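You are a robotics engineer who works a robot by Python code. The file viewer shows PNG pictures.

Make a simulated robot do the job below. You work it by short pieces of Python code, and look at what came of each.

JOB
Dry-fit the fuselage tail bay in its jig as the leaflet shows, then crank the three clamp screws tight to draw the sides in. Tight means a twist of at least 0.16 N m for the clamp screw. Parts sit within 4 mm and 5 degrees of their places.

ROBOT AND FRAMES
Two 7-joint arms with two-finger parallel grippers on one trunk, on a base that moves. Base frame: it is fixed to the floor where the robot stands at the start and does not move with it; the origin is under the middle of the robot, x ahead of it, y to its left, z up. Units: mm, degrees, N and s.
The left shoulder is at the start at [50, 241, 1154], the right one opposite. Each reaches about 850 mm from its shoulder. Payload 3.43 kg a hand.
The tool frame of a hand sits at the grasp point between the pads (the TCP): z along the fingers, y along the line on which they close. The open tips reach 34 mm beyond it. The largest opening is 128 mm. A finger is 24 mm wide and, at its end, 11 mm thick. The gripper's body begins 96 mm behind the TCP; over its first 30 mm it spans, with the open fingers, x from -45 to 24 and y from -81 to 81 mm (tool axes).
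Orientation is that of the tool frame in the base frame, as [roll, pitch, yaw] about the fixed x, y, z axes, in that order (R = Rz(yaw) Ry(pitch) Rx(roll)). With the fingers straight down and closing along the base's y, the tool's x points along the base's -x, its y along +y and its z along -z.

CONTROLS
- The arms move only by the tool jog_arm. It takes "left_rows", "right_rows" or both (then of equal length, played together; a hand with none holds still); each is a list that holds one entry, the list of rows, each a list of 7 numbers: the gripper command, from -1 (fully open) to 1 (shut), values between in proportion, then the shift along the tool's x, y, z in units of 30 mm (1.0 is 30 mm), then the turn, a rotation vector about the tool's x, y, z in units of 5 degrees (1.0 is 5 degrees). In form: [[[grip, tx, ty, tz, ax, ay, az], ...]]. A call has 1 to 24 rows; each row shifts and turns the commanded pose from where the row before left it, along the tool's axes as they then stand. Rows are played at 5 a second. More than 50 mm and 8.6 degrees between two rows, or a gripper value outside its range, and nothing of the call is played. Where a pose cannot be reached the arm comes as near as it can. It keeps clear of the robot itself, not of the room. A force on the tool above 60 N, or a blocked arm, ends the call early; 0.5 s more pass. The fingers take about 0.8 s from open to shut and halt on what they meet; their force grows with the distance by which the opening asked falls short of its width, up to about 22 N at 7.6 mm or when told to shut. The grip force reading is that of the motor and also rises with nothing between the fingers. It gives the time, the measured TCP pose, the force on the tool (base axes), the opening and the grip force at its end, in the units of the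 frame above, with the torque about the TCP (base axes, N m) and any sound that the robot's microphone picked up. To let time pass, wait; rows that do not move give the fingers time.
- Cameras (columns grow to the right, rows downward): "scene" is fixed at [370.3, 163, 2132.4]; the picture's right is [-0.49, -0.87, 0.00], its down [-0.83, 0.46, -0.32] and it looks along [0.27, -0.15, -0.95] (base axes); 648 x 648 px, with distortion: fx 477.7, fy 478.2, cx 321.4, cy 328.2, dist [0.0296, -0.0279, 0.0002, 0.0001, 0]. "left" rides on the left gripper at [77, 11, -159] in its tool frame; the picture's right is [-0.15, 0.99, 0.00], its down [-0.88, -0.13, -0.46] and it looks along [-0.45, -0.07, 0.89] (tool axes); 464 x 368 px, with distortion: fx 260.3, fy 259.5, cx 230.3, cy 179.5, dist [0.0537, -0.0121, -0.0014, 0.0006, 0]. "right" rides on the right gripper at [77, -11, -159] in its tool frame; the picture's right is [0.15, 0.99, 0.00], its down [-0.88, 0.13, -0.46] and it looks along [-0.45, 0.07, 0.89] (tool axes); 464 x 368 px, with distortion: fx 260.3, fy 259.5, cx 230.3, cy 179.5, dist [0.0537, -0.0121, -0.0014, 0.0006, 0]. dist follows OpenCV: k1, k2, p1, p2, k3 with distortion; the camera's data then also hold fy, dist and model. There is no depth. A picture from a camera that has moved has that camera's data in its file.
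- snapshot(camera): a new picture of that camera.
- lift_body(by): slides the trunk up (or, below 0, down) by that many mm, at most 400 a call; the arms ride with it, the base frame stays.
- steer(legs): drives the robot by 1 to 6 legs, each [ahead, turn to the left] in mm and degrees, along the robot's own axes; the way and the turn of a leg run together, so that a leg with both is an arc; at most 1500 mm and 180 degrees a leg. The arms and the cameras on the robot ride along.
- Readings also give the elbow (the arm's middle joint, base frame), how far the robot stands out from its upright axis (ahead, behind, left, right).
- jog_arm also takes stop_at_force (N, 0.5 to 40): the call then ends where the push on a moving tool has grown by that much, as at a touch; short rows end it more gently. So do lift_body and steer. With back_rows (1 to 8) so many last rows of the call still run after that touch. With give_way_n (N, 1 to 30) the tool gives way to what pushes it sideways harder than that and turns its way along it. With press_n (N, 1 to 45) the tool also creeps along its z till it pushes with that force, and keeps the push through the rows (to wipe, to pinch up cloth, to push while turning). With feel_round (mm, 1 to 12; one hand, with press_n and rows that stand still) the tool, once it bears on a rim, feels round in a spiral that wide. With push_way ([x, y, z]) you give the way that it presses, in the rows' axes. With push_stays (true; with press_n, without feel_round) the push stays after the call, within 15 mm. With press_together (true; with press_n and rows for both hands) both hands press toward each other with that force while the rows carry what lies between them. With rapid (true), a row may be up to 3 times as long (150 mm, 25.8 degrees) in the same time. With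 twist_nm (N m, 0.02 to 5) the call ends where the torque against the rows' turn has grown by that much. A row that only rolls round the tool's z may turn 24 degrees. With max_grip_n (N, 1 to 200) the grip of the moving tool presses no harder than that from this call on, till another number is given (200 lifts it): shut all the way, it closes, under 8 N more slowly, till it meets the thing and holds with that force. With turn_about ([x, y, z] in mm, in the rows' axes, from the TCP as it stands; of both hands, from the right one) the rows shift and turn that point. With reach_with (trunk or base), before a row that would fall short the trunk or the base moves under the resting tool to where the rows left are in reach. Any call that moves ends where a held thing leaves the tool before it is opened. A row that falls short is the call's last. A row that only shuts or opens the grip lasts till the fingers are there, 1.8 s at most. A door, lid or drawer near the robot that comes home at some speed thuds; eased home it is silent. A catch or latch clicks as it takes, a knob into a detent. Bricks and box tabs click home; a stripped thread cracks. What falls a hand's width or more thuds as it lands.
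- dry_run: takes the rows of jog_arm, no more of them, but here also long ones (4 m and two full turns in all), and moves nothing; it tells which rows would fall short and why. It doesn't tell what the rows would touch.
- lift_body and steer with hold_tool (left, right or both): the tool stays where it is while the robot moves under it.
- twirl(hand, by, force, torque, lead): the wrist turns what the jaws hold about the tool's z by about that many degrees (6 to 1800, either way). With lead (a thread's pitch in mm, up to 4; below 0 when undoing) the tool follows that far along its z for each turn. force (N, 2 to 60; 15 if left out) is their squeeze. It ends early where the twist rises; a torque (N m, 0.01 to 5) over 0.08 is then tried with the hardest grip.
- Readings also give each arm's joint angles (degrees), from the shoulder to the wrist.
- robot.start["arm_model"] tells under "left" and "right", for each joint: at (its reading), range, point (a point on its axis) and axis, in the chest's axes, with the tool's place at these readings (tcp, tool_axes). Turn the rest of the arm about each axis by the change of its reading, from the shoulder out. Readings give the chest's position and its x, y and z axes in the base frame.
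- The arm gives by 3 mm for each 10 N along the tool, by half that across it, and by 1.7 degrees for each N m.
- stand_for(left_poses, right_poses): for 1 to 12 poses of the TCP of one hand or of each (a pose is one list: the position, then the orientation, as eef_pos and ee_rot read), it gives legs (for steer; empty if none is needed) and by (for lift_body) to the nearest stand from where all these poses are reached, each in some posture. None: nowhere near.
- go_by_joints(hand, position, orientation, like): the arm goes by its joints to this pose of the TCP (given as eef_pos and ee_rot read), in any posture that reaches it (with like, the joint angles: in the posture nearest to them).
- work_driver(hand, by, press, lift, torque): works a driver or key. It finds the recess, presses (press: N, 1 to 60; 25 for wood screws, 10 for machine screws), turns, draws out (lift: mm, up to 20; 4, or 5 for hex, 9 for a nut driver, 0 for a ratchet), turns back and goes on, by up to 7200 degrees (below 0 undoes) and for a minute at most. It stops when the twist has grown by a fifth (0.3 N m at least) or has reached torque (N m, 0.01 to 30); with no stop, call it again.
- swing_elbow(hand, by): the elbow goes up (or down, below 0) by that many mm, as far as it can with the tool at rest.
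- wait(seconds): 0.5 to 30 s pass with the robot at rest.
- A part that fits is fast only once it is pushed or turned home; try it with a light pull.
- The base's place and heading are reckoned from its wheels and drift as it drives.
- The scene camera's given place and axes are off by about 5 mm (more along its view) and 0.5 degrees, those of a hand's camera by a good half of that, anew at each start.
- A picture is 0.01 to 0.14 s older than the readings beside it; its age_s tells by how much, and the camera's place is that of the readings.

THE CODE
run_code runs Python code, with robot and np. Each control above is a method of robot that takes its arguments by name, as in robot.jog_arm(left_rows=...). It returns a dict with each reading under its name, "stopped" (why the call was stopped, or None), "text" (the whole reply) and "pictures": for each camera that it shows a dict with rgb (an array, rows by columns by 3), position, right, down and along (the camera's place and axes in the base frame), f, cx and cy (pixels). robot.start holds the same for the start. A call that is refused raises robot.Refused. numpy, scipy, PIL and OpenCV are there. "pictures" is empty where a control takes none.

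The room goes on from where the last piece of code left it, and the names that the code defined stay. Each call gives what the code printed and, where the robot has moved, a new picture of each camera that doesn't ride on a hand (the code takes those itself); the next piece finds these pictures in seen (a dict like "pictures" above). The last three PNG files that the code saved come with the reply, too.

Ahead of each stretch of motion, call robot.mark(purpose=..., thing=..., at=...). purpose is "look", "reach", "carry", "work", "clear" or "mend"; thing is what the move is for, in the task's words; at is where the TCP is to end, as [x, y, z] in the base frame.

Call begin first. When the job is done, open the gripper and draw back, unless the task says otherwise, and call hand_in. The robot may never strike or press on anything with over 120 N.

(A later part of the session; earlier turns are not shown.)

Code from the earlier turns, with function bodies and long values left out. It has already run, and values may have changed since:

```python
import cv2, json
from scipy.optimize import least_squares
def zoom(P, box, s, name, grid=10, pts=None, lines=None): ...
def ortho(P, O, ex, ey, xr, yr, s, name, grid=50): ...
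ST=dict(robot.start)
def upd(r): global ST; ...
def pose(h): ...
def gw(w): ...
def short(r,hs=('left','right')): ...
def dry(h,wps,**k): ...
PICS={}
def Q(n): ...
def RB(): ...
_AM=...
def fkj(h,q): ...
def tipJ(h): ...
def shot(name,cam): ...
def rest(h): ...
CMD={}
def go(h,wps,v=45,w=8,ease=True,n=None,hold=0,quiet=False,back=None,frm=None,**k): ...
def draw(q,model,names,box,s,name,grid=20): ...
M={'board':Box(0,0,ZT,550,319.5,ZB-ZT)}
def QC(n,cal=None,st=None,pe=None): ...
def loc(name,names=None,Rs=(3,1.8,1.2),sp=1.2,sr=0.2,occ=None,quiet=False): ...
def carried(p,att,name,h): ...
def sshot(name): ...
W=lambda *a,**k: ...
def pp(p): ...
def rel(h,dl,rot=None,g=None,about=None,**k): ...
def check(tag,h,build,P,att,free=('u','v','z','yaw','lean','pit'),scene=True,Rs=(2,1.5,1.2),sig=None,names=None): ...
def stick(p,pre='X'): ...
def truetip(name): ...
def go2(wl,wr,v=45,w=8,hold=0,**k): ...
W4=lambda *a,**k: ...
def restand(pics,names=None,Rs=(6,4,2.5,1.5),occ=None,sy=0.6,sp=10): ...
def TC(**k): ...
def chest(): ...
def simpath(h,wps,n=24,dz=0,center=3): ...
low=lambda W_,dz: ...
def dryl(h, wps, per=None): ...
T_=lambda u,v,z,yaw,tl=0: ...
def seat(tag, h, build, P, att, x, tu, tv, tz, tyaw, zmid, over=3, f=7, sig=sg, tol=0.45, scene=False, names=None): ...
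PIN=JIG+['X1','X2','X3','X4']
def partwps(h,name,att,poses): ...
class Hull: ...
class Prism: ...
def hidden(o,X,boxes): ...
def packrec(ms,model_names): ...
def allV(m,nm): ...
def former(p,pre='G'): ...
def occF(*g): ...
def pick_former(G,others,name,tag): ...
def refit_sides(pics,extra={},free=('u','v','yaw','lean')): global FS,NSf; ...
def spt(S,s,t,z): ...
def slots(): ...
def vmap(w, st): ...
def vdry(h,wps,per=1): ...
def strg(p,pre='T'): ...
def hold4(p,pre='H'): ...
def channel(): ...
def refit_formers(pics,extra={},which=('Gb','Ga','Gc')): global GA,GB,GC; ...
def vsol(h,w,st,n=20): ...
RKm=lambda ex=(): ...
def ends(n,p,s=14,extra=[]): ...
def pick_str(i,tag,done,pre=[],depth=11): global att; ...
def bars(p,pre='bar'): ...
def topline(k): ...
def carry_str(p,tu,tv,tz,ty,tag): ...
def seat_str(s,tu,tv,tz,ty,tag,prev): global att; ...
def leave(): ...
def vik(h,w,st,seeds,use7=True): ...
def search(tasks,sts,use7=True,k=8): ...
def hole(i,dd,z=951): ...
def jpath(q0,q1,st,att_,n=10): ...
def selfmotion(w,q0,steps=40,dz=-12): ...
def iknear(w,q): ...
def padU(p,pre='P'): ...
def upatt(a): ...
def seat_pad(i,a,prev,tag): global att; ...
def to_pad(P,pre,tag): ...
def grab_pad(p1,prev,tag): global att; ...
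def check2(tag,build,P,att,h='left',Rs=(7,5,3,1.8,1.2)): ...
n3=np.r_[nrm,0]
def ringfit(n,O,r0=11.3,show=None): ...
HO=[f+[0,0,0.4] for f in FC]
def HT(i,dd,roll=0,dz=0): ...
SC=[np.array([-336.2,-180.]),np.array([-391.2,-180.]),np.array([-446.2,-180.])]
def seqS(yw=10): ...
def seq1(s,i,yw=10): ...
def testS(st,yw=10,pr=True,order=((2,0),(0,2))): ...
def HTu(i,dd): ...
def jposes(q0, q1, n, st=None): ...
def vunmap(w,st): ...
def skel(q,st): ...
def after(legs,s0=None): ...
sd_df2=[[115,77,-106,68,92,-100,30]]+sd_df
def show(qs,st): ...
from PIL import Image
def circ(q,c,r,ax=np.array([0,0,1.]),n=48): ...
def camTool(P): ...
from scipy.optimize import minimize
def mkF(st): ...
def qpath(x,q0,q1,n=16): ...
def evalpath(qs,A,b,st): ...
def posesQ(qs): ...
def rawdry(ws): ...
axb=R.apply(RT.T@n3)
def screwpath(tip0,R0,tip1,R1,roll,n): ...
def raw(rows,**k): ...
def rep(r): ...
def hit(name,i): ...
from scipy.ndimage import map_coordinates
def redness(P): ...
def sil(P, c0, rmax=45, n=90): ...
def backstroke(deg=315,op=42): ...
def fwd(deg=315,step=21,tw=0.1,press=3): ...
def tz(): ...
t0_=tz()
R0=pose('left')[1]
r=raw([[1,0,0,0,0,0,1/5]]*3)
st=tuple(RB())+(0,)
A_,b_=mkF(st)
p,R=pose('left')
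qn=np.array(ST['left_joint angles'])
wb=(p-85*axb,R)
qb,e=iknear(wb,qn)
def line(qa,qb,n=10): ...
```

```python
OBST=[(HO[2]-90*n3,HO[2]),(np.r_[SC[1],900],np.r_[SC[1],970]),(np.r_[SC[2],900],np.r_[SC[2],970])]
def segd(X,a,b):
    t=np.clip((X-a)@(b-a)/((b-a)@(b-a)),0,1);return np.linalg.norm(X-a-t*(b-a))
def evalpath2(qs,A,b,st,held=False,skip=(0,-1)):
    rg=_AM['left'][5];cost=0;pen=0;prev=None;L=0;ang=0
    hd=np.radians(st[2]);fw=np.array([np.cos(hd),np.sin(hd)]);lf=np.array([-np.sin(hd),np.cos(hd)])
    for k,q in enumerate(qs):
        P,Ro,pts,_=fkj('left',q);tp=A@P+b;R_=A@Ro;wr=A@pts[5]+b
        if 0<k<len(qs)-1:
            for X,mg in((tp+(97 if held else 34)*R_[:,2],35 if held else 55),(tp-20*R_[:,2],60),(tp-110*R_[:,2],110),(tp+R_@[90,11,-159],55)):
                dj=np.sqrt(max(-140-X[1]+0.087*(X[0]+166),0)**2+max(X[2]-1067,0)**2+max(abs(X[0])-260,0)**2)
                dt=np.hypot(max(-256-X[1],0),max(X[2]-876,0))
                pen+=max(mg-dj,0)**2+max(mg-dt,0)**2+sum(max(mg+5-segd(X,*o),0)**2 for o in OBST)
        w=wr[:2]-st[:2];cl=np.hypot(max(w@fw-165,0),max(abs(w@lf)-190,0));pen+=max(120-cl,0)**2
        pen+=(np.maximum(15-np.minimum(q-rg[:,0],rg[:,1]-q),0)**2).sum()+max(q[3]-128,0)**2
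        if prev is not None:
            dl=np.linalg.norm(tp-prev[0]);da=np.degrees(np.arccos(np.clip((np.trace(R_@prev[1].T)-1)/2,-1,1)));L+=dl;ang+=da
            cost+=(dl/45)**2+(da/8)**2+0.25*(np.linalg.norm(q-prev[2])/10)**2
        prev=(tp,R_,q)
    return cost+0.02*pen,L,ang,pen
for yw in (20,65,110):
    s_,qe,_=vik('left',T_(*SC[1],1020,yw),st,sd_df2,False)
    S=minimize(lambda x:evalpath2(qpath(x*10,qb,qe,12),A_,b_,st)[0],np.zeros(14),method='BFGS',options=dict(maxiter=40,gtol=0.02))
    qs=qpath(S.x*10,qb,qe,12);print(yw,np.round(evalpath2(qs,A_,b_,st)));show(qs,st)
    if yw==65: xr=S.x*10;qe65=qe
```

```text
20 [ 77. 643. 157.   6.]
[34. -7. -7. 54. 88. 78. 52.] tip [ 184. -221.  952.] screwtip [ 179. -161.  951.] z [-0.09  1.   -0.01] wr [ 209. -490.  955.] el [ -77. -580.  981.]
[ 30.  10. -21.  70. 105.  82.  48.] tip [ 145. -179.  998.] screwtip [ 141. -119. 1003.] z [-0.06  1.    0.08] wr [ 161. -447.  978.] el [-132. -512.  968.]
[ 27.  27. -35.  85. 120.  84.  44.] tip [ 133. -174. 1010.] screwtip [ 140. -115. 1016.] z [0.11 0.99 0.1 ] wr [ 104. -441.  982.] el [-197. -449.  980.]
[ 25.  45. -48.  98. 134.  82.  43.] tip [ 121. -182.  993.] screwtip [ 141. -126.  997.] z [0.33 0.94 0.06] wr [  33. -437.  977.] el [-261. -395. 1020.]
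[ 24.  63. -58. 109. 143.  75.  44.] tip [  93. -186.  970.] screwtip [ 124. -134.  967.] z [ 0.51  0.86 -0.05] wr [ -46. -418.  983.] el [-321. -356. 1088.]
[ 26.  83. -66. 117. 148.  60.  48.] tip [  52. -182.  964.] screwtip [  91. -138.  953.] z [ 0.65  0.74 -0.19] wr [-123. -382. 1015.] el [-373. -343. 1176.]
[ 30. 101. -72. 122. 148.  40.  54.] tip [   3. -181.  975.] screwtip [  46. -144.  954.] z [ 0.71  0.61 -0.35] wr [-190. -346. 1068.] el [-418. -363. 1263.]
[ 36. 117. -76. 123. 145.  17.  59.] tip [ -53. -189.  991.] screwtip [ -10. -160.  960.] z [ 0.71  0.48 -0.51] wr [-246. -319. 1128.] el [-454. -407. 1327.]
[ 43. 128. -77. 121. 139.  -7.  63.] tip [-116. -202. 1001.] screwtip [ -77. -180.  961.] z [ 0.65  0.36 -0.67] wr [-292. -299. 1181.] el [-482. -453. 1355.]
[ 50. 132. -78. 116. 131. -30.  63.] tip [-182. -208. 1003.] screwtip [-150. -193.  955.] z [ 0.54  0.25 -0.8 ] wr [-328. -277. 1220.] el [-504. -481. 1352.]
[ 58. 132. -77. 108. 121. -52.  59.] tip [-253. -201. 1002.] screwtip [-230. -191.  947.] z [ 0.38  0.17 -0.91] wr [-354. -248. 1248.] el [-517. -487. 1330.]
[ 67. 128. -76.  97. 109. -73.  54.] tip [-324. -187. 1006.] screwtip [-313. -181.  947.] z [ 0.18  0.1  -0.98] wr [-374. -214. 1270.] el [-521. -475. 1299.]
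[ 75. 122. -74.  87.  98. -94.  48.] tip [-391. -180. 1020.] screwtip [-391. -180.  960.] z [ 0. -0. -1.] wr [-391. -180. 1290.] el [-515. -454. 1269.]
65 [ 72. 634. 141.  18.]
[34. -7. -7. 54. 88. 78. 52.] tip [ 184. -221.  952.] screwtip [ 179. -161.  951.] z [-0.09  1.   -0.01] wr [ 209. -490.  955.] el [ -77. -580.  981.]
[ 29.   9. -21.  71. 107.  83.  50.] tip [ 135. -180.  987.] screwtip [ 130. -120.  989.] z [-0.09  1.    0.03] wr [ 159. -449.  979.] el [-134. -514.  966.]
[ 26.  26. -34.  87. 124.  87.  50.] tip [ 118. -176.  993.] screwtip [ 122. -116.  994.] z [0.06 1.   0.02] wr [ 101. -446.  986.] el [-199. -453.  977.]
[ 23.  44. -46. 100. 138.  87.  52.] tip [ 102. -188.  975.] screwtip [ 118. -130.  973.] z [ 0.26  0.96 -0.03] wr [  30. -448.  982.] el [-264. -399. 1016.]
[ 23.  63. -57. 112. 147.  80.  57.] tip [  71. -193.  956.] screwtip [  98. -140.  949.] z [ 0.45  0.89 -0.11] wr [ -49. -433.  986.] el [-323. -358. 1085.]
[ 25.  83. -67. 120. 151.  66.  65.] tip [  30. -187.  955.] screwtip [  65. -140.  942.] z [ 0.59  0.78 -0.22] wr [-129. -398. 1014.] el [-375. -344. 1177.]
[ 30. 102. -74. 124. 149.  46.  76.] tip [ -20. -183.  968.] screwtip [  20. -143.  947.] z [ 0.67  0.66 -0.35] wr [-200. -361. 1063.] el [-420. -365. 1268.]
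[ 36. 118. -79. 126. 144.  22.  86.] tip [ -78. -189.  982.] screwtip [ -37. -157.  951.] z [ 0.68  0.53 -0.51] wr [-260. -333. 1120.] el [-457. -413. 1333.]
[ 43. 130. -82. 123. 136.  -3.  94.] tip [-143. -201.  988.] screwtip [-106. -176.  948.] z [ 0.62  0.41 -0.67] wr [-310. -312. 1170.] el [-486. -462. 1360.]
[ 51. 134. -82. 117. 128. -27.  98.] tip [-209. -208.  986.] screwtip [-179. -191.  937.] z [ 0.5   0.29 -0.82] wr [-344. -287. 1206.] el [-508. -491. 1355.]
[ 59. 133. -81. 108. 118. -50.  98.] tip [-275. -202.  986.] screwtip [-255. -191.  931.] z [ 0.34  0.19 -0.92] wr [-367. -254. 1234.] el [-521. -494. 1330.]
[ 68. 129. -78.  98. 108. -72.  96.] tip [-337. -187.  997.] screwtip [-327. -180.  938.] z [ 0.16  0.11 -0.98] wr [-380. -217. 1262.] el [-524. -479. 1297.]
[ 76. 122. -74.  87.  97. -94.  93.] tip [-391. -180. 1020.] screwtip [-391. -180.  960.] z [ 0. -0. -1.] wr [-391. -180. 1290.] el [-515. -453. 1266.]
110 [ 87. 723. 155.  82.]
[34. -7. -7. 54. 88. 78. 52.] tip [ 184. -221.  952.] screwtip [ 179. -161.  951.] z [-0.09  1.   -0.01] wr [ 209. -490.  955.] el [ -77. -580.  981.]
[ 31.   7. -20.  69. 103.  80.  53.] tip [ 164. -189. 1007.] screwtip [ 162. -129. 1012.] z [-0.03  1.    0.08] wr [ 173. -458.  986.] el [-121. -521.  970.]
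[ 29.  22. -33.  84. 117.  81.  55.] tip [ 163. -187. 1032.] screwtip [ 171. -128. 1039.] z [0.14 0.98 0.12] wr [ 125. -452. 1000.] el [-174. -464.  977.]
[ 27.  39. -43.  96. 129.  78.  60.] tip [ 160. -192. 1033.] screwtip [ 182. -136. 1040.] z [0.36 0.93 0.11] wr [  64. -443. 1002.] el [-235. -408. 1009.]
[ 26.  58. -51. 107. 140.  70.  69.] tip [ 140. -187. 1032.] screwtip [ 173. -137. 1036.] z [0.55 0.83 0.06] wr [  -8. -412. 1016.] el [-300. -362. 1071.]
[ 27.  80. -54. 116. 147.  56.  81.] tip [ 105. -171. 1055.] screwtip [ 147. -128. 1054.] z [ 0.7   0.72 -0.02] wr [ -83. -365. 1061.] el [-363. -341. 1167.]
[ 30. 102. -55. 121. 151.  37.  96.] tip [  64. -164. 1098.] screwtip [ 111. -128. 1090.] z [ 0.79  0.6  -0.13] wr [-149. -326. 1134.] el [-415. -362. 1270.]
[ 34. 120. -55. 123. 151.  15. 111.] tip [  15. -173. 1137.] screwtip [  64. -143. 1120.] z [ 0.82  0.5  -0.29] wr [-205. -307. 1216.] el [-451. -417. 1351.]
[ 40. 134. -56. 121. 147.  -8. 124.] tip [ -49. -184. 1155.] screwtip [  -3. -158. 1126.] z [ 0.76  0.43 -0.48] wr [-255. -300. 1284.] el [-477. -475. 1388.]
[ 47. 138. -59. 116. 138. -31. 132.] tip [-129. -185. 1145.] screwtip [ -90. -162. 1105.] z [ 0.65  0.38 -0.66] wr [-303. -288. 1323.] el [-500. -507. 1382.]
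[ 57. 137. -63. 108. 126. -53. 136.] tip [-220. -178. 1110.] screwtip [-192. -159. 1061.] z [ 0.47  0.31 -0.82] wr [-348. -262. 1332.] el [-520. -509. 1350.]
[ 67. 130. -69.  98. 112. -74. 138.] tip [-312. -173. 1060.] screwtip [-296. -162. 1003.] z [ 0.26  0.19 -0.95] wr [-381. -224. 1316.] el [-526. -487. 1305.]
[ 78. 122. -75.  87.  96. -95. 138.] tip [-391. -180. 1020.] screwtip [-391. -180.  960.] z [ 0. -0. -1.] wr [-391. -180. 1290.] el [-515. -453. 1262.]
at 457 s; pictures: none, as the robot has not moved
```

```python
def devline(qa,qm):
    P0=fkj('left',qa)[0];P1=fkj('left',qm)[0];Ln=np.linalg.norm(P1-P0);u_=(P1-P0)/Ln;dv=0;sk=0;z0=min((A_@P0)[2],(A_@P1)[2])
    for a in (.2,.35,.5,.65,.8):
        P=fkj('left',qa+(qm-qa)*a)[0];x=P-P0;t=np.clip(x@u_,0,Ln);dv=max(dv,np.linalg.norm(x-t*u_));sk=max(sk,z0-(A_@P)[2])
    return dv,sk
def tot(x,qa,qe):
    qm=x*10;l1=np.array([qa+(qm-qa)*a for a in np.linspace(0,1,9)]);l2=np.array([qm+(qe-qm)*a for a in np.linspace(0,1,7)])[1:]
    c=evalpath2(np.vstack([l1,l2]),A_,b_,st);dv,sk=devline(qa,qm)
    return c[0]+0.05*(max(dv-130,0)**2+max(sk-25,0)**2)+0.5*max(qm[5]+40,0)**2
for back_ in (85,130):
    qb,e=iknear((p-back_*axb,R),qn)
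    S=minimize(tot,(qb+0.7*(qe65-qb))/10,args=(qb,qe65),method='BFGS',options=dict(maxiter=60,gtol=0.02));qm=S.x*10
    print(back_,S.fun,devline(qb,qm));line(qb,qm,8);line(qm,qe65,5)
```

```text
85 115.71844794585883 (np.float64(131.97994256055614), 0)
[34. -7. -7. 54. 88. 78. 52.] tip [ 184. -221.  952.] z [-0.09  1.   -0.01] cam [ 258. -407. 1007.] wr [ 209. -490.  955.] el [ -77. -580.  981.] dev 0
[36.  1. -7. 57. 84. 63. 59.] tip [ 214. -154. 1037.] z [0.09 0.98 0.2 ] cam [ 249. -359. 1053.] wr [ 191. -418.  981.] el [ -86. -533.  988.] dev 49
[39. 10. -8. 59. 79. 48. 65.] tip [ 238. -112. 1120.] z [0.26 0.89 0.38] cam [ 233. -319. 1099.] wr [ 167. -351. 1017.] el [-101. -487. 1001.] dev 87
[42. 19. -9. 61. 75. 34. 72.] tip [ 254.  -86. 1190.] z [0.43 0.76 0.48] cam [ 210. -284. 1141.] wr [ 137. -292. 1061.] el [-119. -445. 1019.] dev 116
[45. 28. -9. 63. 70. 19. 79.] tip [ 259.  -69. 1242.] z [0.59 0.64 0.49] cam [ 182. -252. 1181.] wr [ 100. -242. 1110.] el [-142. -408. 1043.] dev 132
[ 48.  36. -10.  65.  66.   4.  86.] tip [ 251.  -51. 1275.] z [0.72 0.56 0.42] cam [ 148. -223. 1219.] wr [  57. -202. 1162.] el [-169. -377. 1070.] dev 131
[ 50.  45. -11.  67.  61. -11.  92.] tip [ 225.  -26. 1291.] z [0.8  0.54 0.28] cam [ 109. -196. 1256.] wr [  10. -172. 1217.] el [-200. -352. 1099.] dev 110
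[ 53.  54. -11.  69.  57. -25.  99.] tip [ 176.    5. 1299.] z [0.8  0.59 0.1 ] cam [  65. -171. 1292.] wr [ -41. -153. 1271.] el [-234. -335. 1129.] dev 66
[ 56.  63. -12.  71.  53. -40. 106.] tip [ 101.   39. 1303.] z [ 0.73  0.68 -0.08] cam [  13. -149. 1327.] wr [ -96. -145. 1324.] el [-271. -326. 1159.] dev 0
[ 56.  63. -12.  71.  53. -40. 106.] tip [ 101.   39. 1303.] z [ 0.73  0.68 -0.08] cam [  13. -149. 1327.] wr [ -96. -145. 1324.] el [-271. -326. 1159.] dev 0
[ 60.  74. -24.  74.  61. -51. 103.] tip [  49.   33. 1262.] z [ 0.67  0.68 -0.32] cam [ -25. -153. 1321.] wr [-131. -150. 1348.] el [-321. -325. 1195.] dev 16
[ 64.  86. -37.  77.  70. -62. 101.] tip [ -39.   24. 1201.] z [ 0.51  0.65 -0.57] cam [ -82. -154. 1300.] wr [-177. -151. 1354.] el [-373. -339. 1226.] dev 43
[ 68.  98. -49.  80.  79. -72.  98.] tip [-157.   -6. 1134.] z [ 0.3   0.54 -0.79] cam [-157. -162. 1272.] wr [-237. -152. 1346.] el [-425. -365. 1248.] dev 61
[ 72. 110. -62.  83.  88. -83.  96.] tip [-283.  -73. 1071.] z [ 0.1   0.32 -0.94] cam [-242. -183. 1242.] wr [-310. -160. 1325.] el [-473. -404. 1262.] dev 51
[ 76. 122. -74.  87.  97. -94.  93.] tip [-391. -180. 1020.] z [-0.  0. -1.] cam [-326. -222. 1213.] wr [-391. -180. 1290.] el [-515. -453. 1266.] dev 0
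130 112.10234729089275 (np.float64(131.33140700300984), 0)
[ 32.  -9. -13.  57.  90.  84.  51.] tip [ 188. -266.  952.] z [-0.09  1.   -0.01] cam [ 262. -452. 1006.] wr [ 213. -535.  954.] el [ -81. -594.  975.] dev 0
[ 34.   1. -13.  60.  86.  68.  58.] tip [ 213. -186. 1028.] z [0.08 0.97 0.21] cam [ 248. -391. 1045.] wr [ 191. -450.  973.] el [ -96. -540.  978.] dev 54
[ 36.  11. -12.  62.  83.  52.  65.] tip [ 231. -132. 1109.] z [0.26 0.89 0.39] cam [ 225. -339. 1087.] wr [ 161. -371. 1004.] el [-115. -489.  990.] dev 92
[ 38.  21. -12.  65.  79.  37.  73.] tip [ 241.  -99. 1180.] z [0.43 0.75 0.49] cam [ 196. -295. 1129.] wr [ 124. -302. 1047.] el [-140. -442. 1009.] dev 118
[ 40.  31. -11.  68.  75.  21.  80.] tip [ 241.  -77. 1235.] z [0.6  0.62 0.5 ] cam [ 160. -258. 1172.] wr [  80. -245. 1099.] el [-169. -402. 1035.] dev 131
[ 43.  42. -11.  70.  71.   5.  87.] tip [ 228.  -58. 1272.] z [0.73 0.53 0.42] cam [ 120. -226. 1215.] wr [  30. -202. 1157.] el [-202. -369. 1066.] dev 129
[ 45.  52. -10.  73.  67. -11.  94.] tip [ 197.  -35. 1293.] z [0.82 0.51 0.27] cam [  75. -200. 1258.] wr [ -23. -173. 1220.] el [-239. -345. 1100.] dev 108
[ 47.  62. -10.  75.  63. -26. 101.] tip [ 143.   -8. 1306.] z [0.82 0.56 0.08] cam [  26. -180. 1302.] wr [ -79. -160. 1283.] el [-278. -331. 1137.] dev 65
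[ 49.  72.  -9.  78.  60. -42. 109.] tip [  63.   19. 1318.] z [ 0.74  0.67 -0.1 ] cam [ -27. -167. 1346.] wr [-136. -161. 1346.] el [-319. -328. 1175.] dev 0
[ 49.  72.  -9.  78.  60. -42. 109.] tip [  63.   19. 1318.] z [ 0.74  0.67 -0.1 ] cam [ -27. -167. 1346.] wr [-136. -161. 1346.] el [-319. -328. 1175.] dev 0
[ 55.  82. -22.  80.  67. -53. 106.] tip [  20.   13. 1265.] z [ 0.66  0.66 -0.36] cam [ -53. -170. 1330.] wr [-158. -166. 1361.] el [-357. -333. 1210.] dev 22
[ 60.  92. -35.  81.  75. -63. 102.] tip [ -63.    5. 1200.] z [ 0.49  0.63 -0.6 ] cam [-101. -170. 1305.] wr [-195. -165. 1362.] el [-397. -350. 1239.] dev 45
[ 65. 102. -48.  83.  82. -73.  99.] tip [-173.  -22. 1133.] z [ 0.28  0.52 -0.81] cam [-169. -174. 1276.] wr [-248. -163. 1351.] el [-439. -376. 1258.] dev 59
[ 71. 112. -61.  85.  90. -84.  96.] tip [-291.  -83. 1072.] z [ 0.09  0.31 -0.95] cam [-247. -190. 1245.] wr [-315. -166. 1327.] el [-479. -411. 1267.] dev 47
[ 76. 122. -74.  87.  97. -94.  93.] tip [-391. -180. 1020.] z [-0.  0. -1.] cam [-326. -222. 1213.] wr [-391. -180. 1290.] el [-515. -453. 1266.] dev 0
at 457 s; pictures: none, as the robot has not moved
```

```python
qb,e=iknear((p-80*axb,R),qn)
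def tot2(x,qs_,qe,det=False):
    qa=x[:7]*10;qm=x[7:]*10;seg=lambda a,b,n:np.array([a+(b-a)*t for t in np.linspace(0,1,n+1)])[1:]
    qs=np.vstack([qs_[None],seg(qs_,qa,4),seg(qa,qm,6),seg(qm,qe,4)])
    c=evalpath2(qs,A_,b_,st);dv,sk=devline(qa,qm)
    if det: return qs,c,dv,sk
    return c[0]+0.05*(max(dv-110,0)**2+max(sk-25,0)**2)+0.5*max(qm[5]+42,0)**2+0.5*max(40-qa[5],0)**2+0.1*max(abs(qa[2])-20,0)**2+0.02*max(abs(qa[4])-120,0)**2
x0=np.r_[[15,35,-15,105,95,45,60],[55,115,-70,110,100,-45,95]]/10
S=minimize(tot2,x0,args=(qb,qe65),method='BFGS',options=dict(maxiter=60,gtol=0.02));qs,c_,dv,sk=tot2(S.x,qb,qe65,True);print(S.fun,np.round(c_),dv,sk);show(qs,st)
QA=S.x[:7]*10;QM=S.x[7:]*10
```

```text
94.76549987048281 [ 94. 911. 192.  81.] 54.372486508478964 0
[34. -7. -6. 54. 88. 77. 52.] tip [ 183. -216.  952.] screwtip [ 178. -156.  951.] z [-0.09  1.   -0.01] wr [ 209. -485.  955.] el [ -76. -579.  982.]
[ 34.  -0. -10.  59.  90.  68.  54.] tip [ 209. -180.  999.] screwtip [ 213. -121. 1005.] z [0.06 0.99 0.1 ] wr [ 192. -448.  971.] el [ -92. -546.  978.]
[ 33.   7. -15.  64.  92.  58.  56.] tip [ 236. -163. 1045.] screwtip [ 250. -106. 1058.] z [0.23 0.95 0.21] wr [ 174. -420.  988.] el [-111. -515.  979.]
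[ 33.  14. -19.  69.  95.  49.  59.] tip [ 264. -165. 1086.] screwtip [ 288. -113. 1104.] z [0.4  0.86 0.3 ] wr [ 155. -398. 1004.] el [-132. -485.  982.]
[ 33.  21. -23.  74.  97.  40.  61.] tip [ 290. -183. 1115.] screwtip [ 325. -139. 1137.] z [0.58 0.74 0.36] wr [ 135. -382. 1018.] el [-155. -457.  990.]
[ 34.  39. -28.  80. 106.  26.  65.] tip [ 280. -162. 1143.] screwtip [ 326. -128. 1163.] z [0.76 0.56 0.33] wr [  76. -314. 1053.] el [-213. -393. 1029.]
[ 34.  56. -33.  86. 115.  13.  69.] tip [ 255. -160. 1147.] screwtip [ 309. -137. 1158.] z [0.9  0.39 0.19] wr [  12. -265. 1095.] el [-276. -352. 1086.]
[ 35.  74. -38.  92. 124.  -1.  74.] tip [ 206. -166. 1131.] screwtip [ 264. -150. 1129.] z [ 0.97  0.26 -0.04] wr [ -55. -236. 1142.] el [-338. -336. 1156.]
[ 36.  92. -44.  98. 133. -15.  78.] tip [ 129. -178. 1106.] screwtip [ 185. -168. 1087.] z [ 0.93  0.17 -0.32] wr [-123. -224. 1191.] el [-394. -348. 1232.]
[ 37. 110. -49. 104. 143. -28.  82.] tip [  31. -201. 1088.] screwtip [  80. -195. 1054.] z [ 0.82  0.1  -0.56] wr [-190. -229. 1240.] el [-438. -386. 1306.]
[ 37. 128. -54. 110. 152. -42.  86.] tip [ -73. -244. 1088.] screwtip [ -33. -242. 1044.] z [ 0.67  0.03 -0.74] wr [-254. -253. 1289.] el [-466. -448. 1373.]
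[ 47. 126. -59. 104. 138. -55.  88.] tip [-140. -219. 1074.] screwtip [-107. -217. 1024.] z [ 0.55  0.04 -0.83] wr [-289. -231. 1299.] el [-486. -453. 1348.]
[ 57. 125. -64.  98. 124. -68.  90.] tip [-219. -195. 1055.] screwtip [-196. -191. 1000.] z [ 0.39  0.06 -0.92] wr [-325. -212. 1302.] el [-501. -455. 1322.]
[ 66. 124. -69.  92. 111. -81.  91.] tip [-305. -180. 1035.] screwtip [-293. -176.  976.] z [ 0.2   0.06 -0.98] wr [-360. -195. 1299.] el [-510. -455. 1294.]
[ 76. 122. -74.  87.  97. -94.  93.] tip [-391. -180. 1020.] screwtip [-391. -180.  960.] z [ 0. -0. -1.] wr [-391. -180. 1290.] el [-515. -453. 1266.]
at 457 s; pictures: none, as the robot has not moved
```

```python
QA2=QA+[-6,2,0,6,0,0,0];show([QA2],st)
wA=posesQ([QA2])[0]
p,R=rest('left')
robot.mark(purpose='clear',thing='right clamp screw',at=[float(x) for x in p-85*axb])
r=raw([[gw(44),0,0,0,0,0,0]])
p,R=rest('left');print(dry('left',[(p-85*axb,R),wA]))
r=go('left',[(p-85*axb,R),wA])
qn=np.array(ST['left_joint angles']);line(qn,QM,8);print(devline(qn,QM))
```

```text
[ 27.  23. -23.  80.  97.  40.  61.] tip [ 273. -202. 1093.] screwtip [ 310. -159. 1114.] z [0.61 0.71 0.35] wr [ 109. -395.  999.] el [-184. -461.  976.]
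t=457.9 stopped=None
 left J=[ 179.28 -170.46  954.1 ] rot=[-90.5, -50.0, -93.7] F=[0.0, 0.1, -0.1] T=[0.0, -0.02, -0.01] w=44.1 gf=0.0 q=[42.0, -9.3, 19.8, 43.8, 66.4, 61.2, 57.7]
  hole in tool [-0.79  0.75 63.81] Ftool [-0.14 -0.01 -0.01] Ttool [0.01 0.02 0.  ]
   ["left joints allow a turn about the tool's z of: [210.0, -110.0]"]
every row is in reach
t=460.4 stopped=None
 left J=[ 254.97 -228.7  1085.2 ] rot=[-60.9, -44.4, -160.6] F=[-0.4, 0.4, 0.0] T=[0.02, -0.01, -0.02] w=44.1 gf=0.0 q=[23.8, 6.2, -1.6, 79.9, 76.1, 22.8, 61.9] 
  tip [ 275.07 -203.3  1096.36] err [ 2.44 -1.04  3.1 ] rot [-0.25  0.37  0.06] settle [-0.45  1.04 -0.67] cmd-meas before None
   ["left joints allow a turn about the tool's z of: [300.0, -110.0]"]
[24.  6. -2. 80. 76. 23. 62.] tip [ 276. -204. 1096.] z [0.61 0.72 0.35] cam [ 193. -394. 1076.] wr [ 112. -397. 1002.] el [-151. -534.  951.] dev 0
[25. 21. -8. 84. 86. 15. 65.] tip [ 282. -201. 1145.] z [0.74 0.54 0.39] cam [ 164. -368. 1109.] wr [  82. -348. 1040.] el [-187. -465.  972.] dev 49
[ 27.  37. -15.  87.  95.   7.  68.] tip [ 282. -212. 1170.] z [0.87 0.36 0.34] cam [ 131. -351. 1136.] wr [  48. -310. 1078.] el [-228. -408. 1010.] dev 73
[ 29.  52. -21.  91. 104.  -1.  71.] tip [ 269. -226. 1168.] z [0.96 0.21 0.2 ] cam [  94. -338. 1156.] wr [  10. -281. 1114.] el [-273. -365. 1061.] dev 75
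[ 31.  67. -28.  95. 114. -10.  74.] tip [ 237. -233. 1146.] z [ 1.    0.1  -0.01] cam [  52. -326. 1173.] wr [ -32. -260. 1149.] el [-320. -342. 1122.] dev 58
[ 32.  82. -34.  99. 123. -18.  77.] tip [ 182. -233. 1117.] z [ 0.97  0.05 -0.24] cam [   5. -314. 1191.] wr [ -80. -245. 1183.] el [-365. -338. 1189.] dev 32
[ 34.  97. -41. 103. 133. -26.  80.] tip [ 106. -229. 1093.] z [ 0.89  0.03 -0.46] cam [ -47. -304. 1212.] wr [-133. -237. 1217.] el [-407. -356. 1256.] dev 12
[ 36. 113. -47. 106. 142. -34.  83.] tip [  17. -230. 1082.] z [ 0.78  0.03 -0.63] cam [-102. -299. 1238.] wr [-192. -239. 1252.] el [-441. -393. 1319.] dev 10
[ 37. 128. -54. 110. 152. -42.  86.] tip [ -73. -244. 1088.] z [ 0.67  0.03 -0.74] cam [-159. -303. 1269.] wr [-254. -253. 1289.] el [-466. -448. 1373.] dev 0
(np.float64(76.2666215748187), 0)
at 460 s; pictures: scene
```

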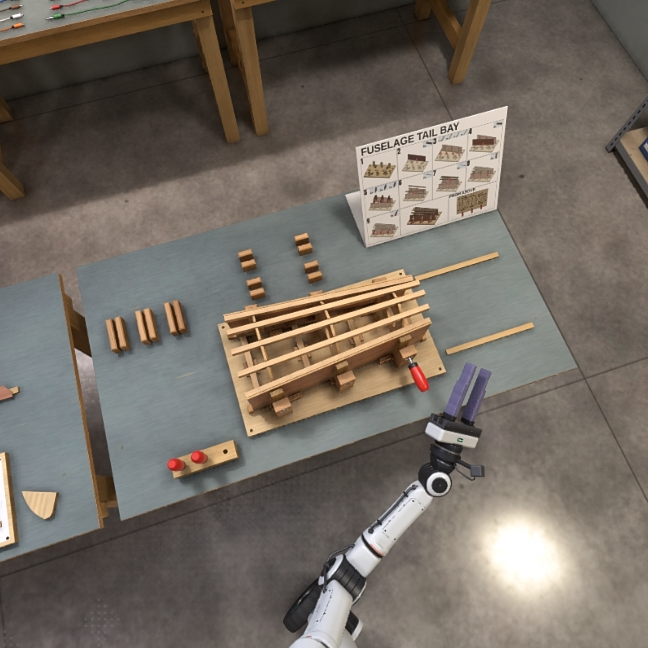

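```python
qe=vik('left',T_(*SC[1],1020,65),st,[qe65],False)[1]
for qq in (qe,(QM+qe)/2):
    print(devline(qn,qq));line(qn,qq,8)
```

```text
(np.float64(101.74089926033417), np.float64(18.611513059935277))
[24.  6. -2. 80. 76. 23. 62.] tip [ 276. -204. 1096.] z [0.61 0.72 0.35] cam [ 193. -394. 1076.] wr [ 112. -397. 1002.] el [-151. -534.  951.] dev 0
[ 29.  21. -10.  81.  80.   9.  66.] tip [ 318. -225. 1143.] z [0.81 0.45 0.36] cam [ 184. -380. 1104.] wr [  98. -348. 1045.] el [-173. -461.  979.] dev 60
[ 34.  36. -19.  82.  83.  -5.  69.] tip [ 330. -239. 1141.] z [0.95 0.23 0.2 ] cam [ 161. -359. 1118.] wr [  73. -302. 1086.] el [-204. -401. 1023.] dev 68
[ 38.  51. -28.  82.  87. -18.  73.] tip [ 302. -224. 1104.] z [ 0.99  0.13 -0.08] cam [ 121. -325. 1125.] wr [  35. -258. 1125.] el [-245. -357. 1076.] dev 26
[ 43.  65. -37.  83.  91. -32.  77.] tip [ 227. -181. 1057.] z [ 0.91  0.13 -0.39] cam [  63. -283. 1133.] wr [ -19. -217. 1163.] el [-294. -334. 1134.] dev 40
[ 48.  80. -45.  84.  94. -45.  80.] tip [ 104. -128. 1021.] z [ 0.72  0.2  -0.67] cam [ -15. -242. 1147.] wr [ -89. -182. 1201.] el [-349. -333. 1190.] dev 87
[ 53.  95. -54.  85.  98. -59.  84.] tip [ -56.  -95. 1005.] z [ 0.45  0.24 -0.86] cam [-110. -212. 1169.] wr [-177. -160. 1238.] el [-406. -354. 1240.] dev 106
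[ 58. 110. -63.  86. 102. -73.  88.] tip [-231. -108. 1008.] z [ 0.18  0.18 -0.97] cam [-217. -203. 1193.] wr [-280. -157. 1269.] el [-461. -397. 1279.] dev 79
[ 63. 124. -72.  87. 105. -86.  92.] tip [-391. -180. 1020.] z [-0. -0. -1.] cam [-326. -222. 1213.] wr [-391. -180. 1290.] el [-508. -457. 1304.] dev 0
(np.float64(65.29015576388), np.float64(15.446827503931416))
[24.  6. -2. 80. 76. 23. 62.] tip [ 276. -204. 1096.] z [0.61 0.72 0.35] cam [ 193. -394. 1076.] wr [ 112. -397. 1002.] el [-151. -534.  951.] dev 0
[27. 21. -9. 82. 83. 12. 65.] tip [ 300. -213. 1145.] z [0.78 0.5  0.38] cam [ 174. -374. 1107.] wr [  90. -348. 1043.] el [-180. -463.  976.] dev 51
[ 30.  36. -17.  85.  89.   1.  69.] tip [ 307. -227. 1157.] z [0.91 0.29 0.28] cam [ 147. -356. 1127.] wr [  61. -306. 1082.] el [-216. -404. 1016.] dev 67
[ 34.  51. -25.  87.  96. -10.  72.] tip [ 289. -230. 1139.] z [0.99 0.15 0.07] cam [ 109. -334. 1141.] wr [  23. -270. 1119.] el [-259. -361. 1068.] dev 52
[ 37.  66. -32.  89. 102. -21.  75.] tip [ 239. -215. 1103.] z [ 0.98  0.09 -0.19] cam [  60. -308. 1152.] wr [ -25. -238. 1155.] el [-307. -338. 1127.] dev 27
[ 40.  81. -40.  91. 109. -32.  79.] tip [ 156. -189. 1067.] z [ 0.88  0.09 -0.46] cam [  -1. -281. 1168.] wr [ -83. -212. 1191.] el [-357. -336. 1189.] dev 28
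[ 43.  96. -47.  94. 115. -42.  82.] tip [  42. -166. 1044.] z [ 0.72  0.11 -0.68] cam [ -74. -260. 1189.] wr [-153. -196. 1228.] el [-407. -355. 1248.] dev 45
[ 47. 111. -55.  96. 122. -53.  86.] tip [ -88. -163. 1039.] z [ 0.54  0.11 -0.83] cam [-154. -251. 1216.] wr [-233. -194. 1264.] el [-453. -396. 1299.] dev 40
[ 50. 126. -63.  98. 128. -64.  89.] tip [-216. -194. 1050.] z [ 0.39  0.06 -0.92] cam [-237. -259. 1246.] wr [-321. -210. 1298.] el [-492. -454. 1340.] dev 0
at 460 s; pictures: none, as the robot has not moved
```

```python
QM2=QM+0.15*(qe-QM);wM=posesQ([QM2])[0]
robot.mark(purpose='reach',thing='second clamp screw',at=[float(x) for x in T_(*SC[1],922,65)[0]])
r=upd(robot.go_by_joints(hand='left',position=[float(x) for x in wM[0]],orientation=[float(x) for x in wM[1].as_euler('xyz',degrees=True)],like=[float(x) for x in QM2]));CMD.pop('left',None)
print(short(r,('left',)),tipJ('left'),r['chest position'])
hov=T_(*SC[1],1015,65)
txt=dry('left',[hov,T_(*SC[1],922,65)],n=20);print(txt)
if txt.startswith('every') and ST['left_joint angles'][5]<-30:
    r=go('left',[hov])
    shot('l130','left');Image.fromarray(PICS['l130'][0]['rgb']).resize((928,736),Image.BICUBIC).save('a.png')
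```

```text
t=464.8 stopped=None
 left J=[-131.19 -230.13 1105.1 ] rot=[-154.6, -28.0, -140.8] F=[0.7, 0.2, -0.8] T=[0.0, 0.03, -0.01] w=44.1 gf=0.1 q=[42.8, 126.4, -57.0, 106.7, 142.9, -49.2, 88.2] [-110.72 -228.82 1077.98] [-129.4, 306.1, 1225.8]
every row is in reach
t=466.9 stopped=None
 left J=[-393.15 -181.84 1049.9 ] rot=[179.9, -0.2, -123.9] F=[-0.2, -0.9, -0.2] T=[0.03, -0.03, -0.03] w=44.1 gf=0.1 q=[33.3, 130.7, -70.0, 86.5, 128.0, -68.2, 82.5] 
  tip [-393.59 -180.46 1017.06] err [-2.47 -0.39  2.06] rot [-0.11  0.14  0.19] settle [-0.52  1.45  1.16] cmd-meas before None
   ["left joints allow a turn about the tool's z of: [260.0, -110.0]"]
at 467 s; pictures: scene, a.png
```

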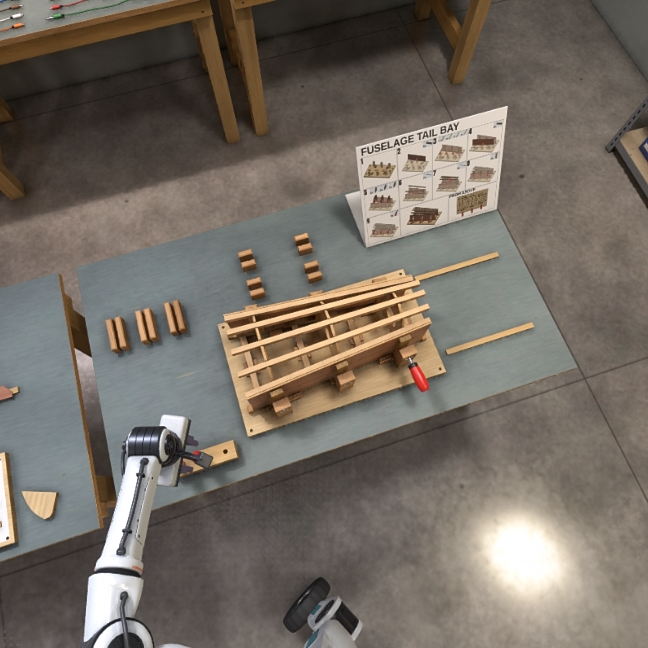

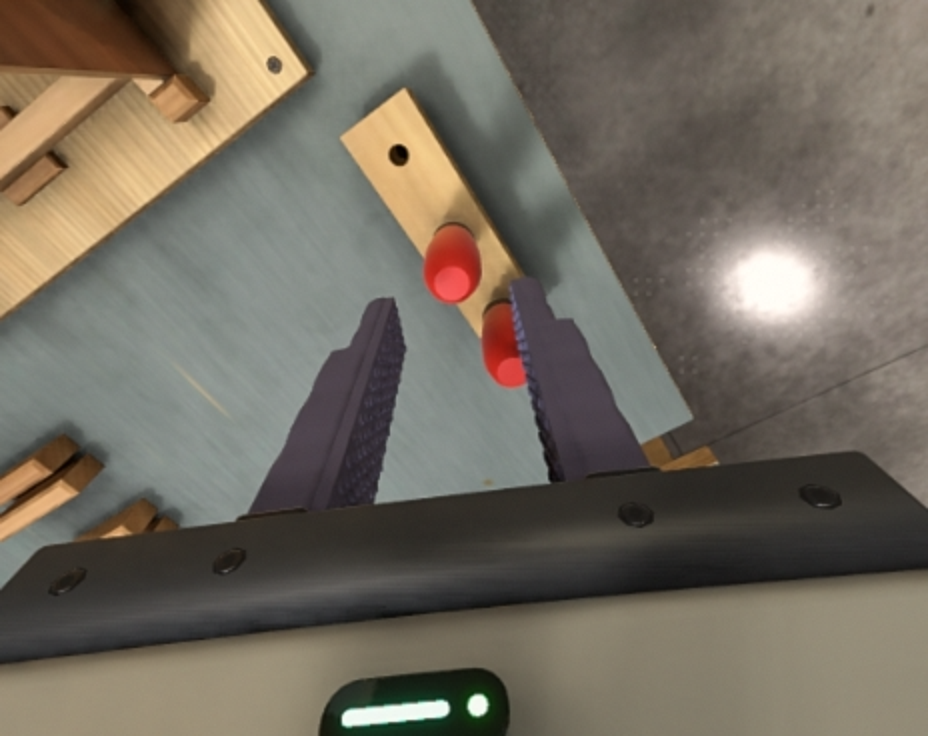

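```python
def topfit(name,c,show=None):
    # centre of the bright flat top of a standing screw, by its outline
    q=QC(name);im=ortho(q,np.r_[c,980],[1,0,0],[0,1,0],(-20,20),(-20,20),10,None,grid=0);f=im.astype(float).sum(2);cc=np.zeros(2);r0=8.6
    for it in range(3):
        P=[]
        for a in np.linspace(0,2*np.pi,60,endpoint=False):
            rr=np.arange(r0-2,r0+2,.05);x=cc[0]+rr*np.cos(a);y=cc[1]+rr*np.sin(a);v=map_coordinates(f,[(20-y)*10,(x+20)*10],order=1)
            g=np.convolve(-np.gradient(v),np.ones(9)/9,'same');g[:5]=0;g[-5:]=0;k=np.argmax(g)
            if g[k]>0.5: P.append((x[k],y[k]))
        P=np.array(P);S=least_squares(lambda p:np.hypot(P[:,0]-p[0],P[:,1]-p[1])-p[2],[*cc,r0],loss='soft_l1',f_scale=.2);cc,r0=S.x[:2],S.x[2]
    if show:
        cv2.circle(im,(int((cc[0]+20)*10),int((20-cc[1])*10)),int(r0*10),(0,255,255),1);Image.fromarray(im).save(show)
    print('top',c+cc,'r',r0,len(P));return c+cc
d=loc('l130',names=PIN+['Np','TN'],Rs=(3,1.8,1.2),sp=2.5)
c2=topfit('l130',SC[1],'a.png');tt=truetip('l130');print(tt)
print('l117',topfit('l117',SC[1]),topfit('l117',SC[2]))
draw(QC('l130'),M,list(M),(0,0,300,210),3.5,'b.png');
```

```text
l130 n 209 med 0.17 true tip [-393.16 -180.9  1014.59] true-reckoned [ 0.43 -0.44 -2.47] rot [-0.02  0.06  0.07]
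top [-390.31 -180.02] r 8.070314932644145 60
[-393.16 -180.9  1014.59]
top [-391.57 -179.94] r 8.35728999146975 60
top [-447.16 -180.11] r 8.626505091898078 52
l117 [-391.57 -179.94] [-447.16 -180.11]
at 467 s; pictures: a.png, b.png
```

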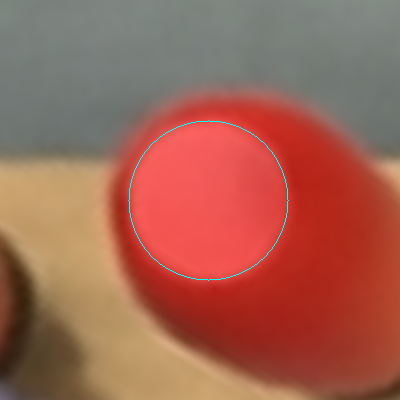

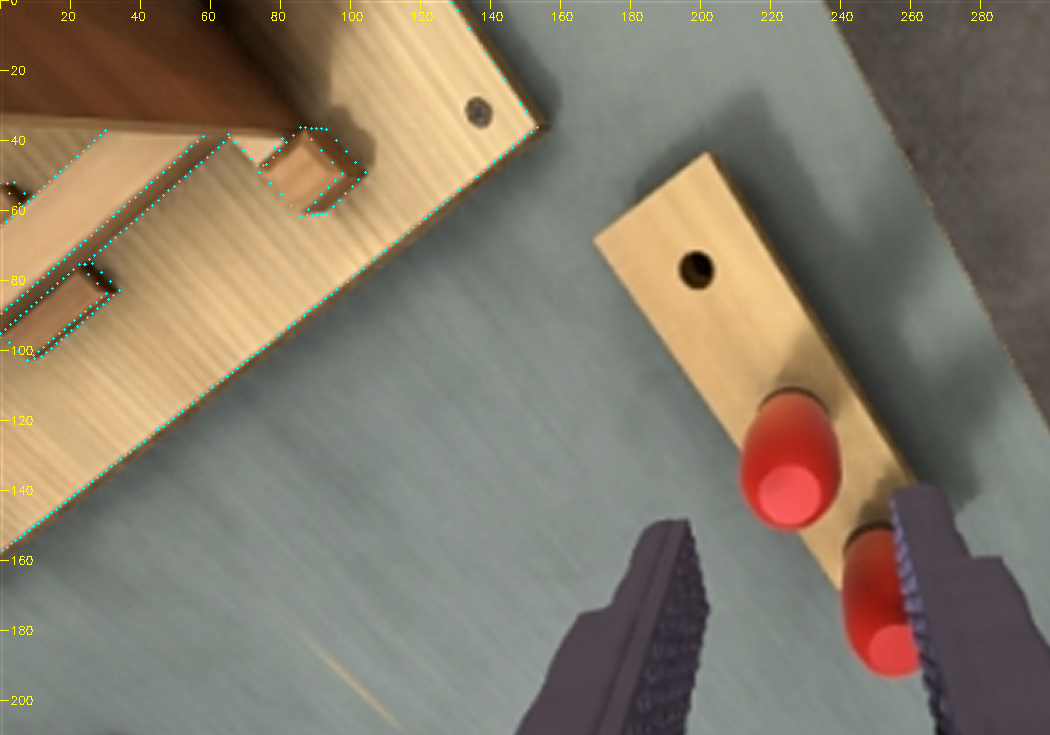

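```python
r=rel('left',[(2.0,0.6,-55),(2.0,0.6,-92)],v=35)
shot('l131','left');d=loc('l131',names=PIN+['Np','TN'],Rs=(3,1.8,1.2),sp=2.5)
qt=camTool(Q('l131'));zoom(qt,(190,120,270,220),9,'a.png')
def toptool(name,z,c0=(0,0)):
    qt=camTool(Q(name));im=ortho(qt,[c0[0],c0[1],z],[1,0,0],[0,1,0],(-20,20),(-20,20),10,None,grid=10);return im
tt=truetip('l131');zt=-(980-tt[2]-34);print(zt);Image.fromarray(toptool('l131',zt)).resize((800,800)).save('b.png')
```

```text
t=468.2 stopped=None
 left J=[-390.87 -182.18  957.3 ] rot=[179.9, -0.3, -123.7] F=[-0.2, -0.3, -0.6] T=[-0.01, -0.03, 0.0] w=44.1 gf=0.0 q=[34.5, 122.7, -79.6, 87.8, 124.6, -55.8, 84.7] 
  tip [-390.94 -181.47  922.17] err [ 0.59 -1.56 -2.89] rot [-0.09  0.11  0.04] settle [-0.21  0.83 -1.13] cmd-meas before [ 2.47  0.39 -2.06]
   ["left joints allow a turn about the tool's z of: [260.0, -110.0]"]
l131 n 82 med 0.18 true tip [-391.12 -181.81  922.11] true-reckoned [-0.18 -0.34 -0.06] rot [-0.01  0.02  0.04]
-23.88682110522268
at 468 s; pictures: scene, a.png, b.png
```

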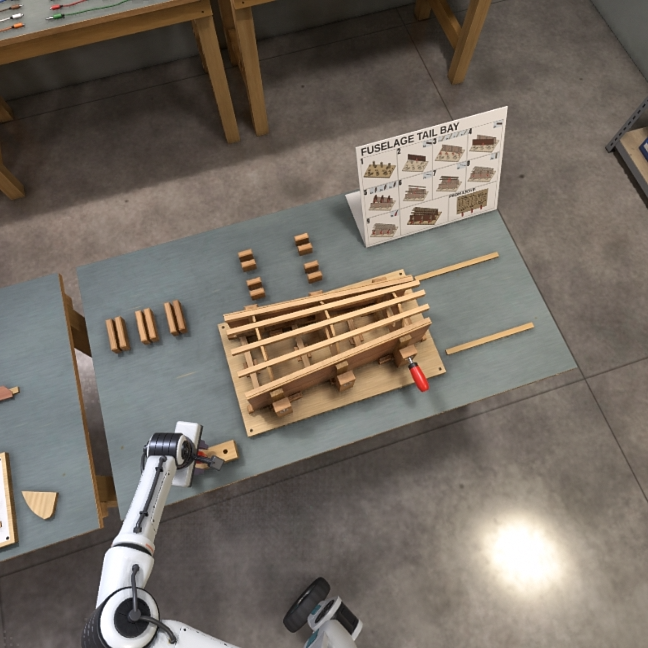

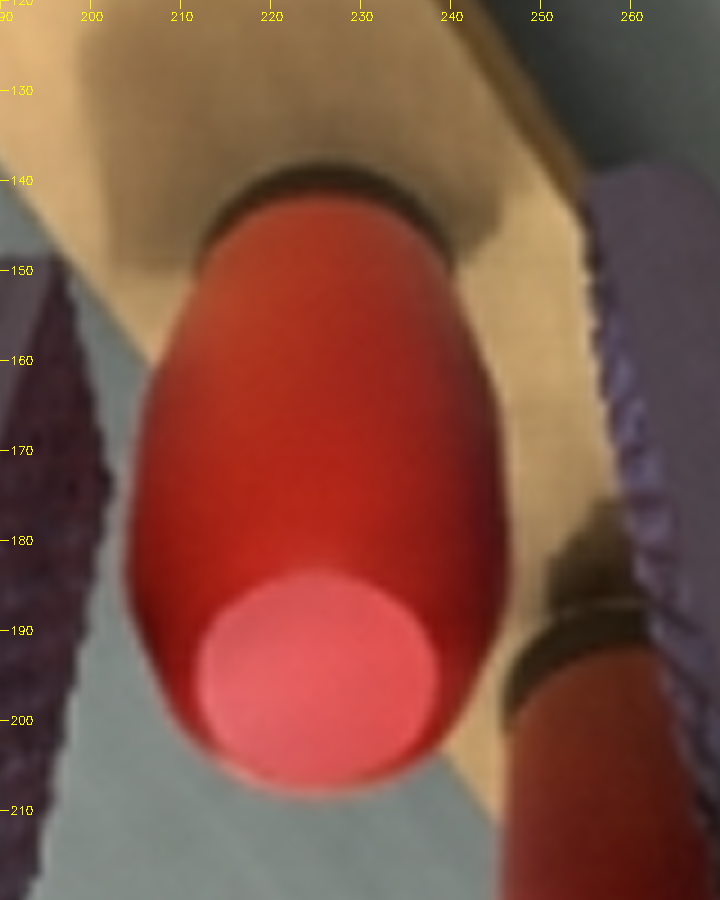

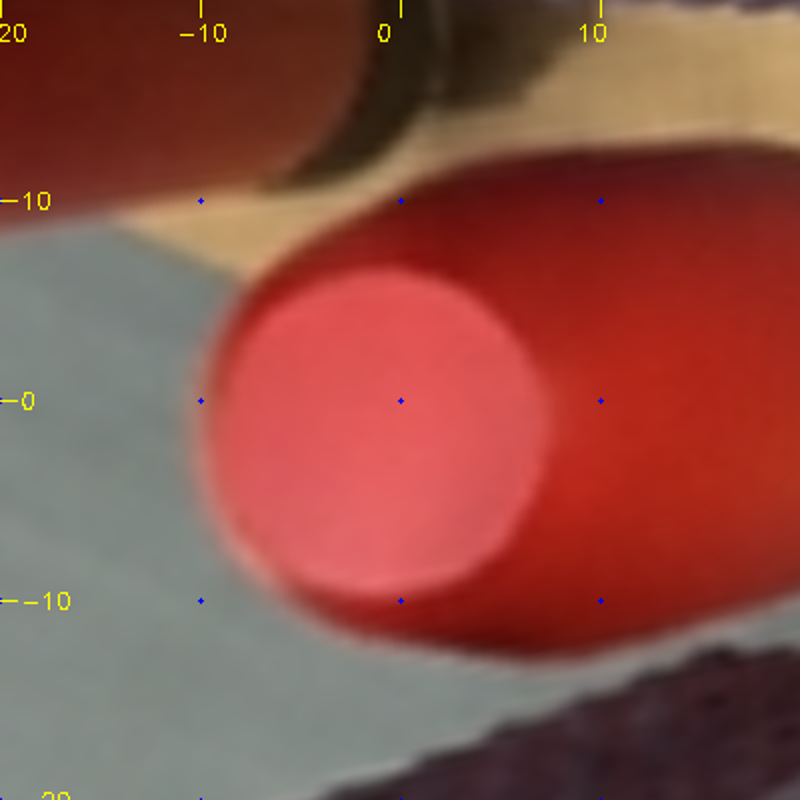

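```python
def topT(name,z,sign=1):
    qt=camTool(Q(name));im=ortho(qt,[0,0,z],[1,0,0],[0,1,0],(-20,20),(-20,20),10,None,grid=0);f=im.astype(float).sum(2)*sign;cc=np.zeros(2);r0=8.3
    for it in range(4):
        P=[]
        for a in np.linspace(-2.2,2.2,50):
            rr=np.arange(r0-2.5,r0+2.5,.05);x=cc[0]+rr*np.cos(a);y=cc[1]+rr*np.sin(a);v=map_coordinates(f,[(20-y)*10,(x+20)*10],order=1)
            g=np.convolve(-np.gradient(v),np.ones(9)/9,'same');g[:5]=0;g[-5:]=0;k=np.argmax(g)
            if g[k]>0.3: P.append((x[k],y[k]))
        P=np.array(P);S=least_squares(lambda p:np.hypot(P[:,0]-p[0],P[:,1]-p[1])-p[2],[*cc,r0],loss='soft_l1',f_scale=.2);cc,r0=S.x[:2],S.x[2]
    print(name,'top in tool',cc,'r',round(r0,2),len(P));return cc
rest('left');shot('l132','left');cc=topT('l132',zt)
rows=[]
if np.abs(cc).max()>0.9: rows+=[[gw(40),0.6*cc[0]/30,0.6*cc[1]/30,0,0,0,0]]
r=raw(rows+[[1,0,0,0,0,0,0]]*2)
shot('l133','left');cc=topT('l133',zt);zoom(Q('l133'),(190,120,270,220),9,'a.png');
```

```text
l132 top in tool [-0.83 -1.61] r 8.14 50
t=469.0 stopped=None
 left J=[-389.59 -179.44  958.2 ] rot=[-180.0, -0.3, -123.7] F=[0.9, -0.2, 1.1] T=[-0.02, -0.04, 0.03] w=28.2 gf=21.8 q=[34.5, 122.5, -79.4, 87.4, 124.6, -55.9, 84.7]
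  hole in tool [ 482.07 -300.29    8.07] Ftool [-0.33 -0.86 -1.1 ] Ttool [ 0.04 -0.01 -0.03]
   ["left joints allow a turn about the tool's z of: [260.0, -110.0]"]
l133 top in tool [-0.17 -0.48] r 8.1 50
at 469 s; pictures: scene, a.png
```

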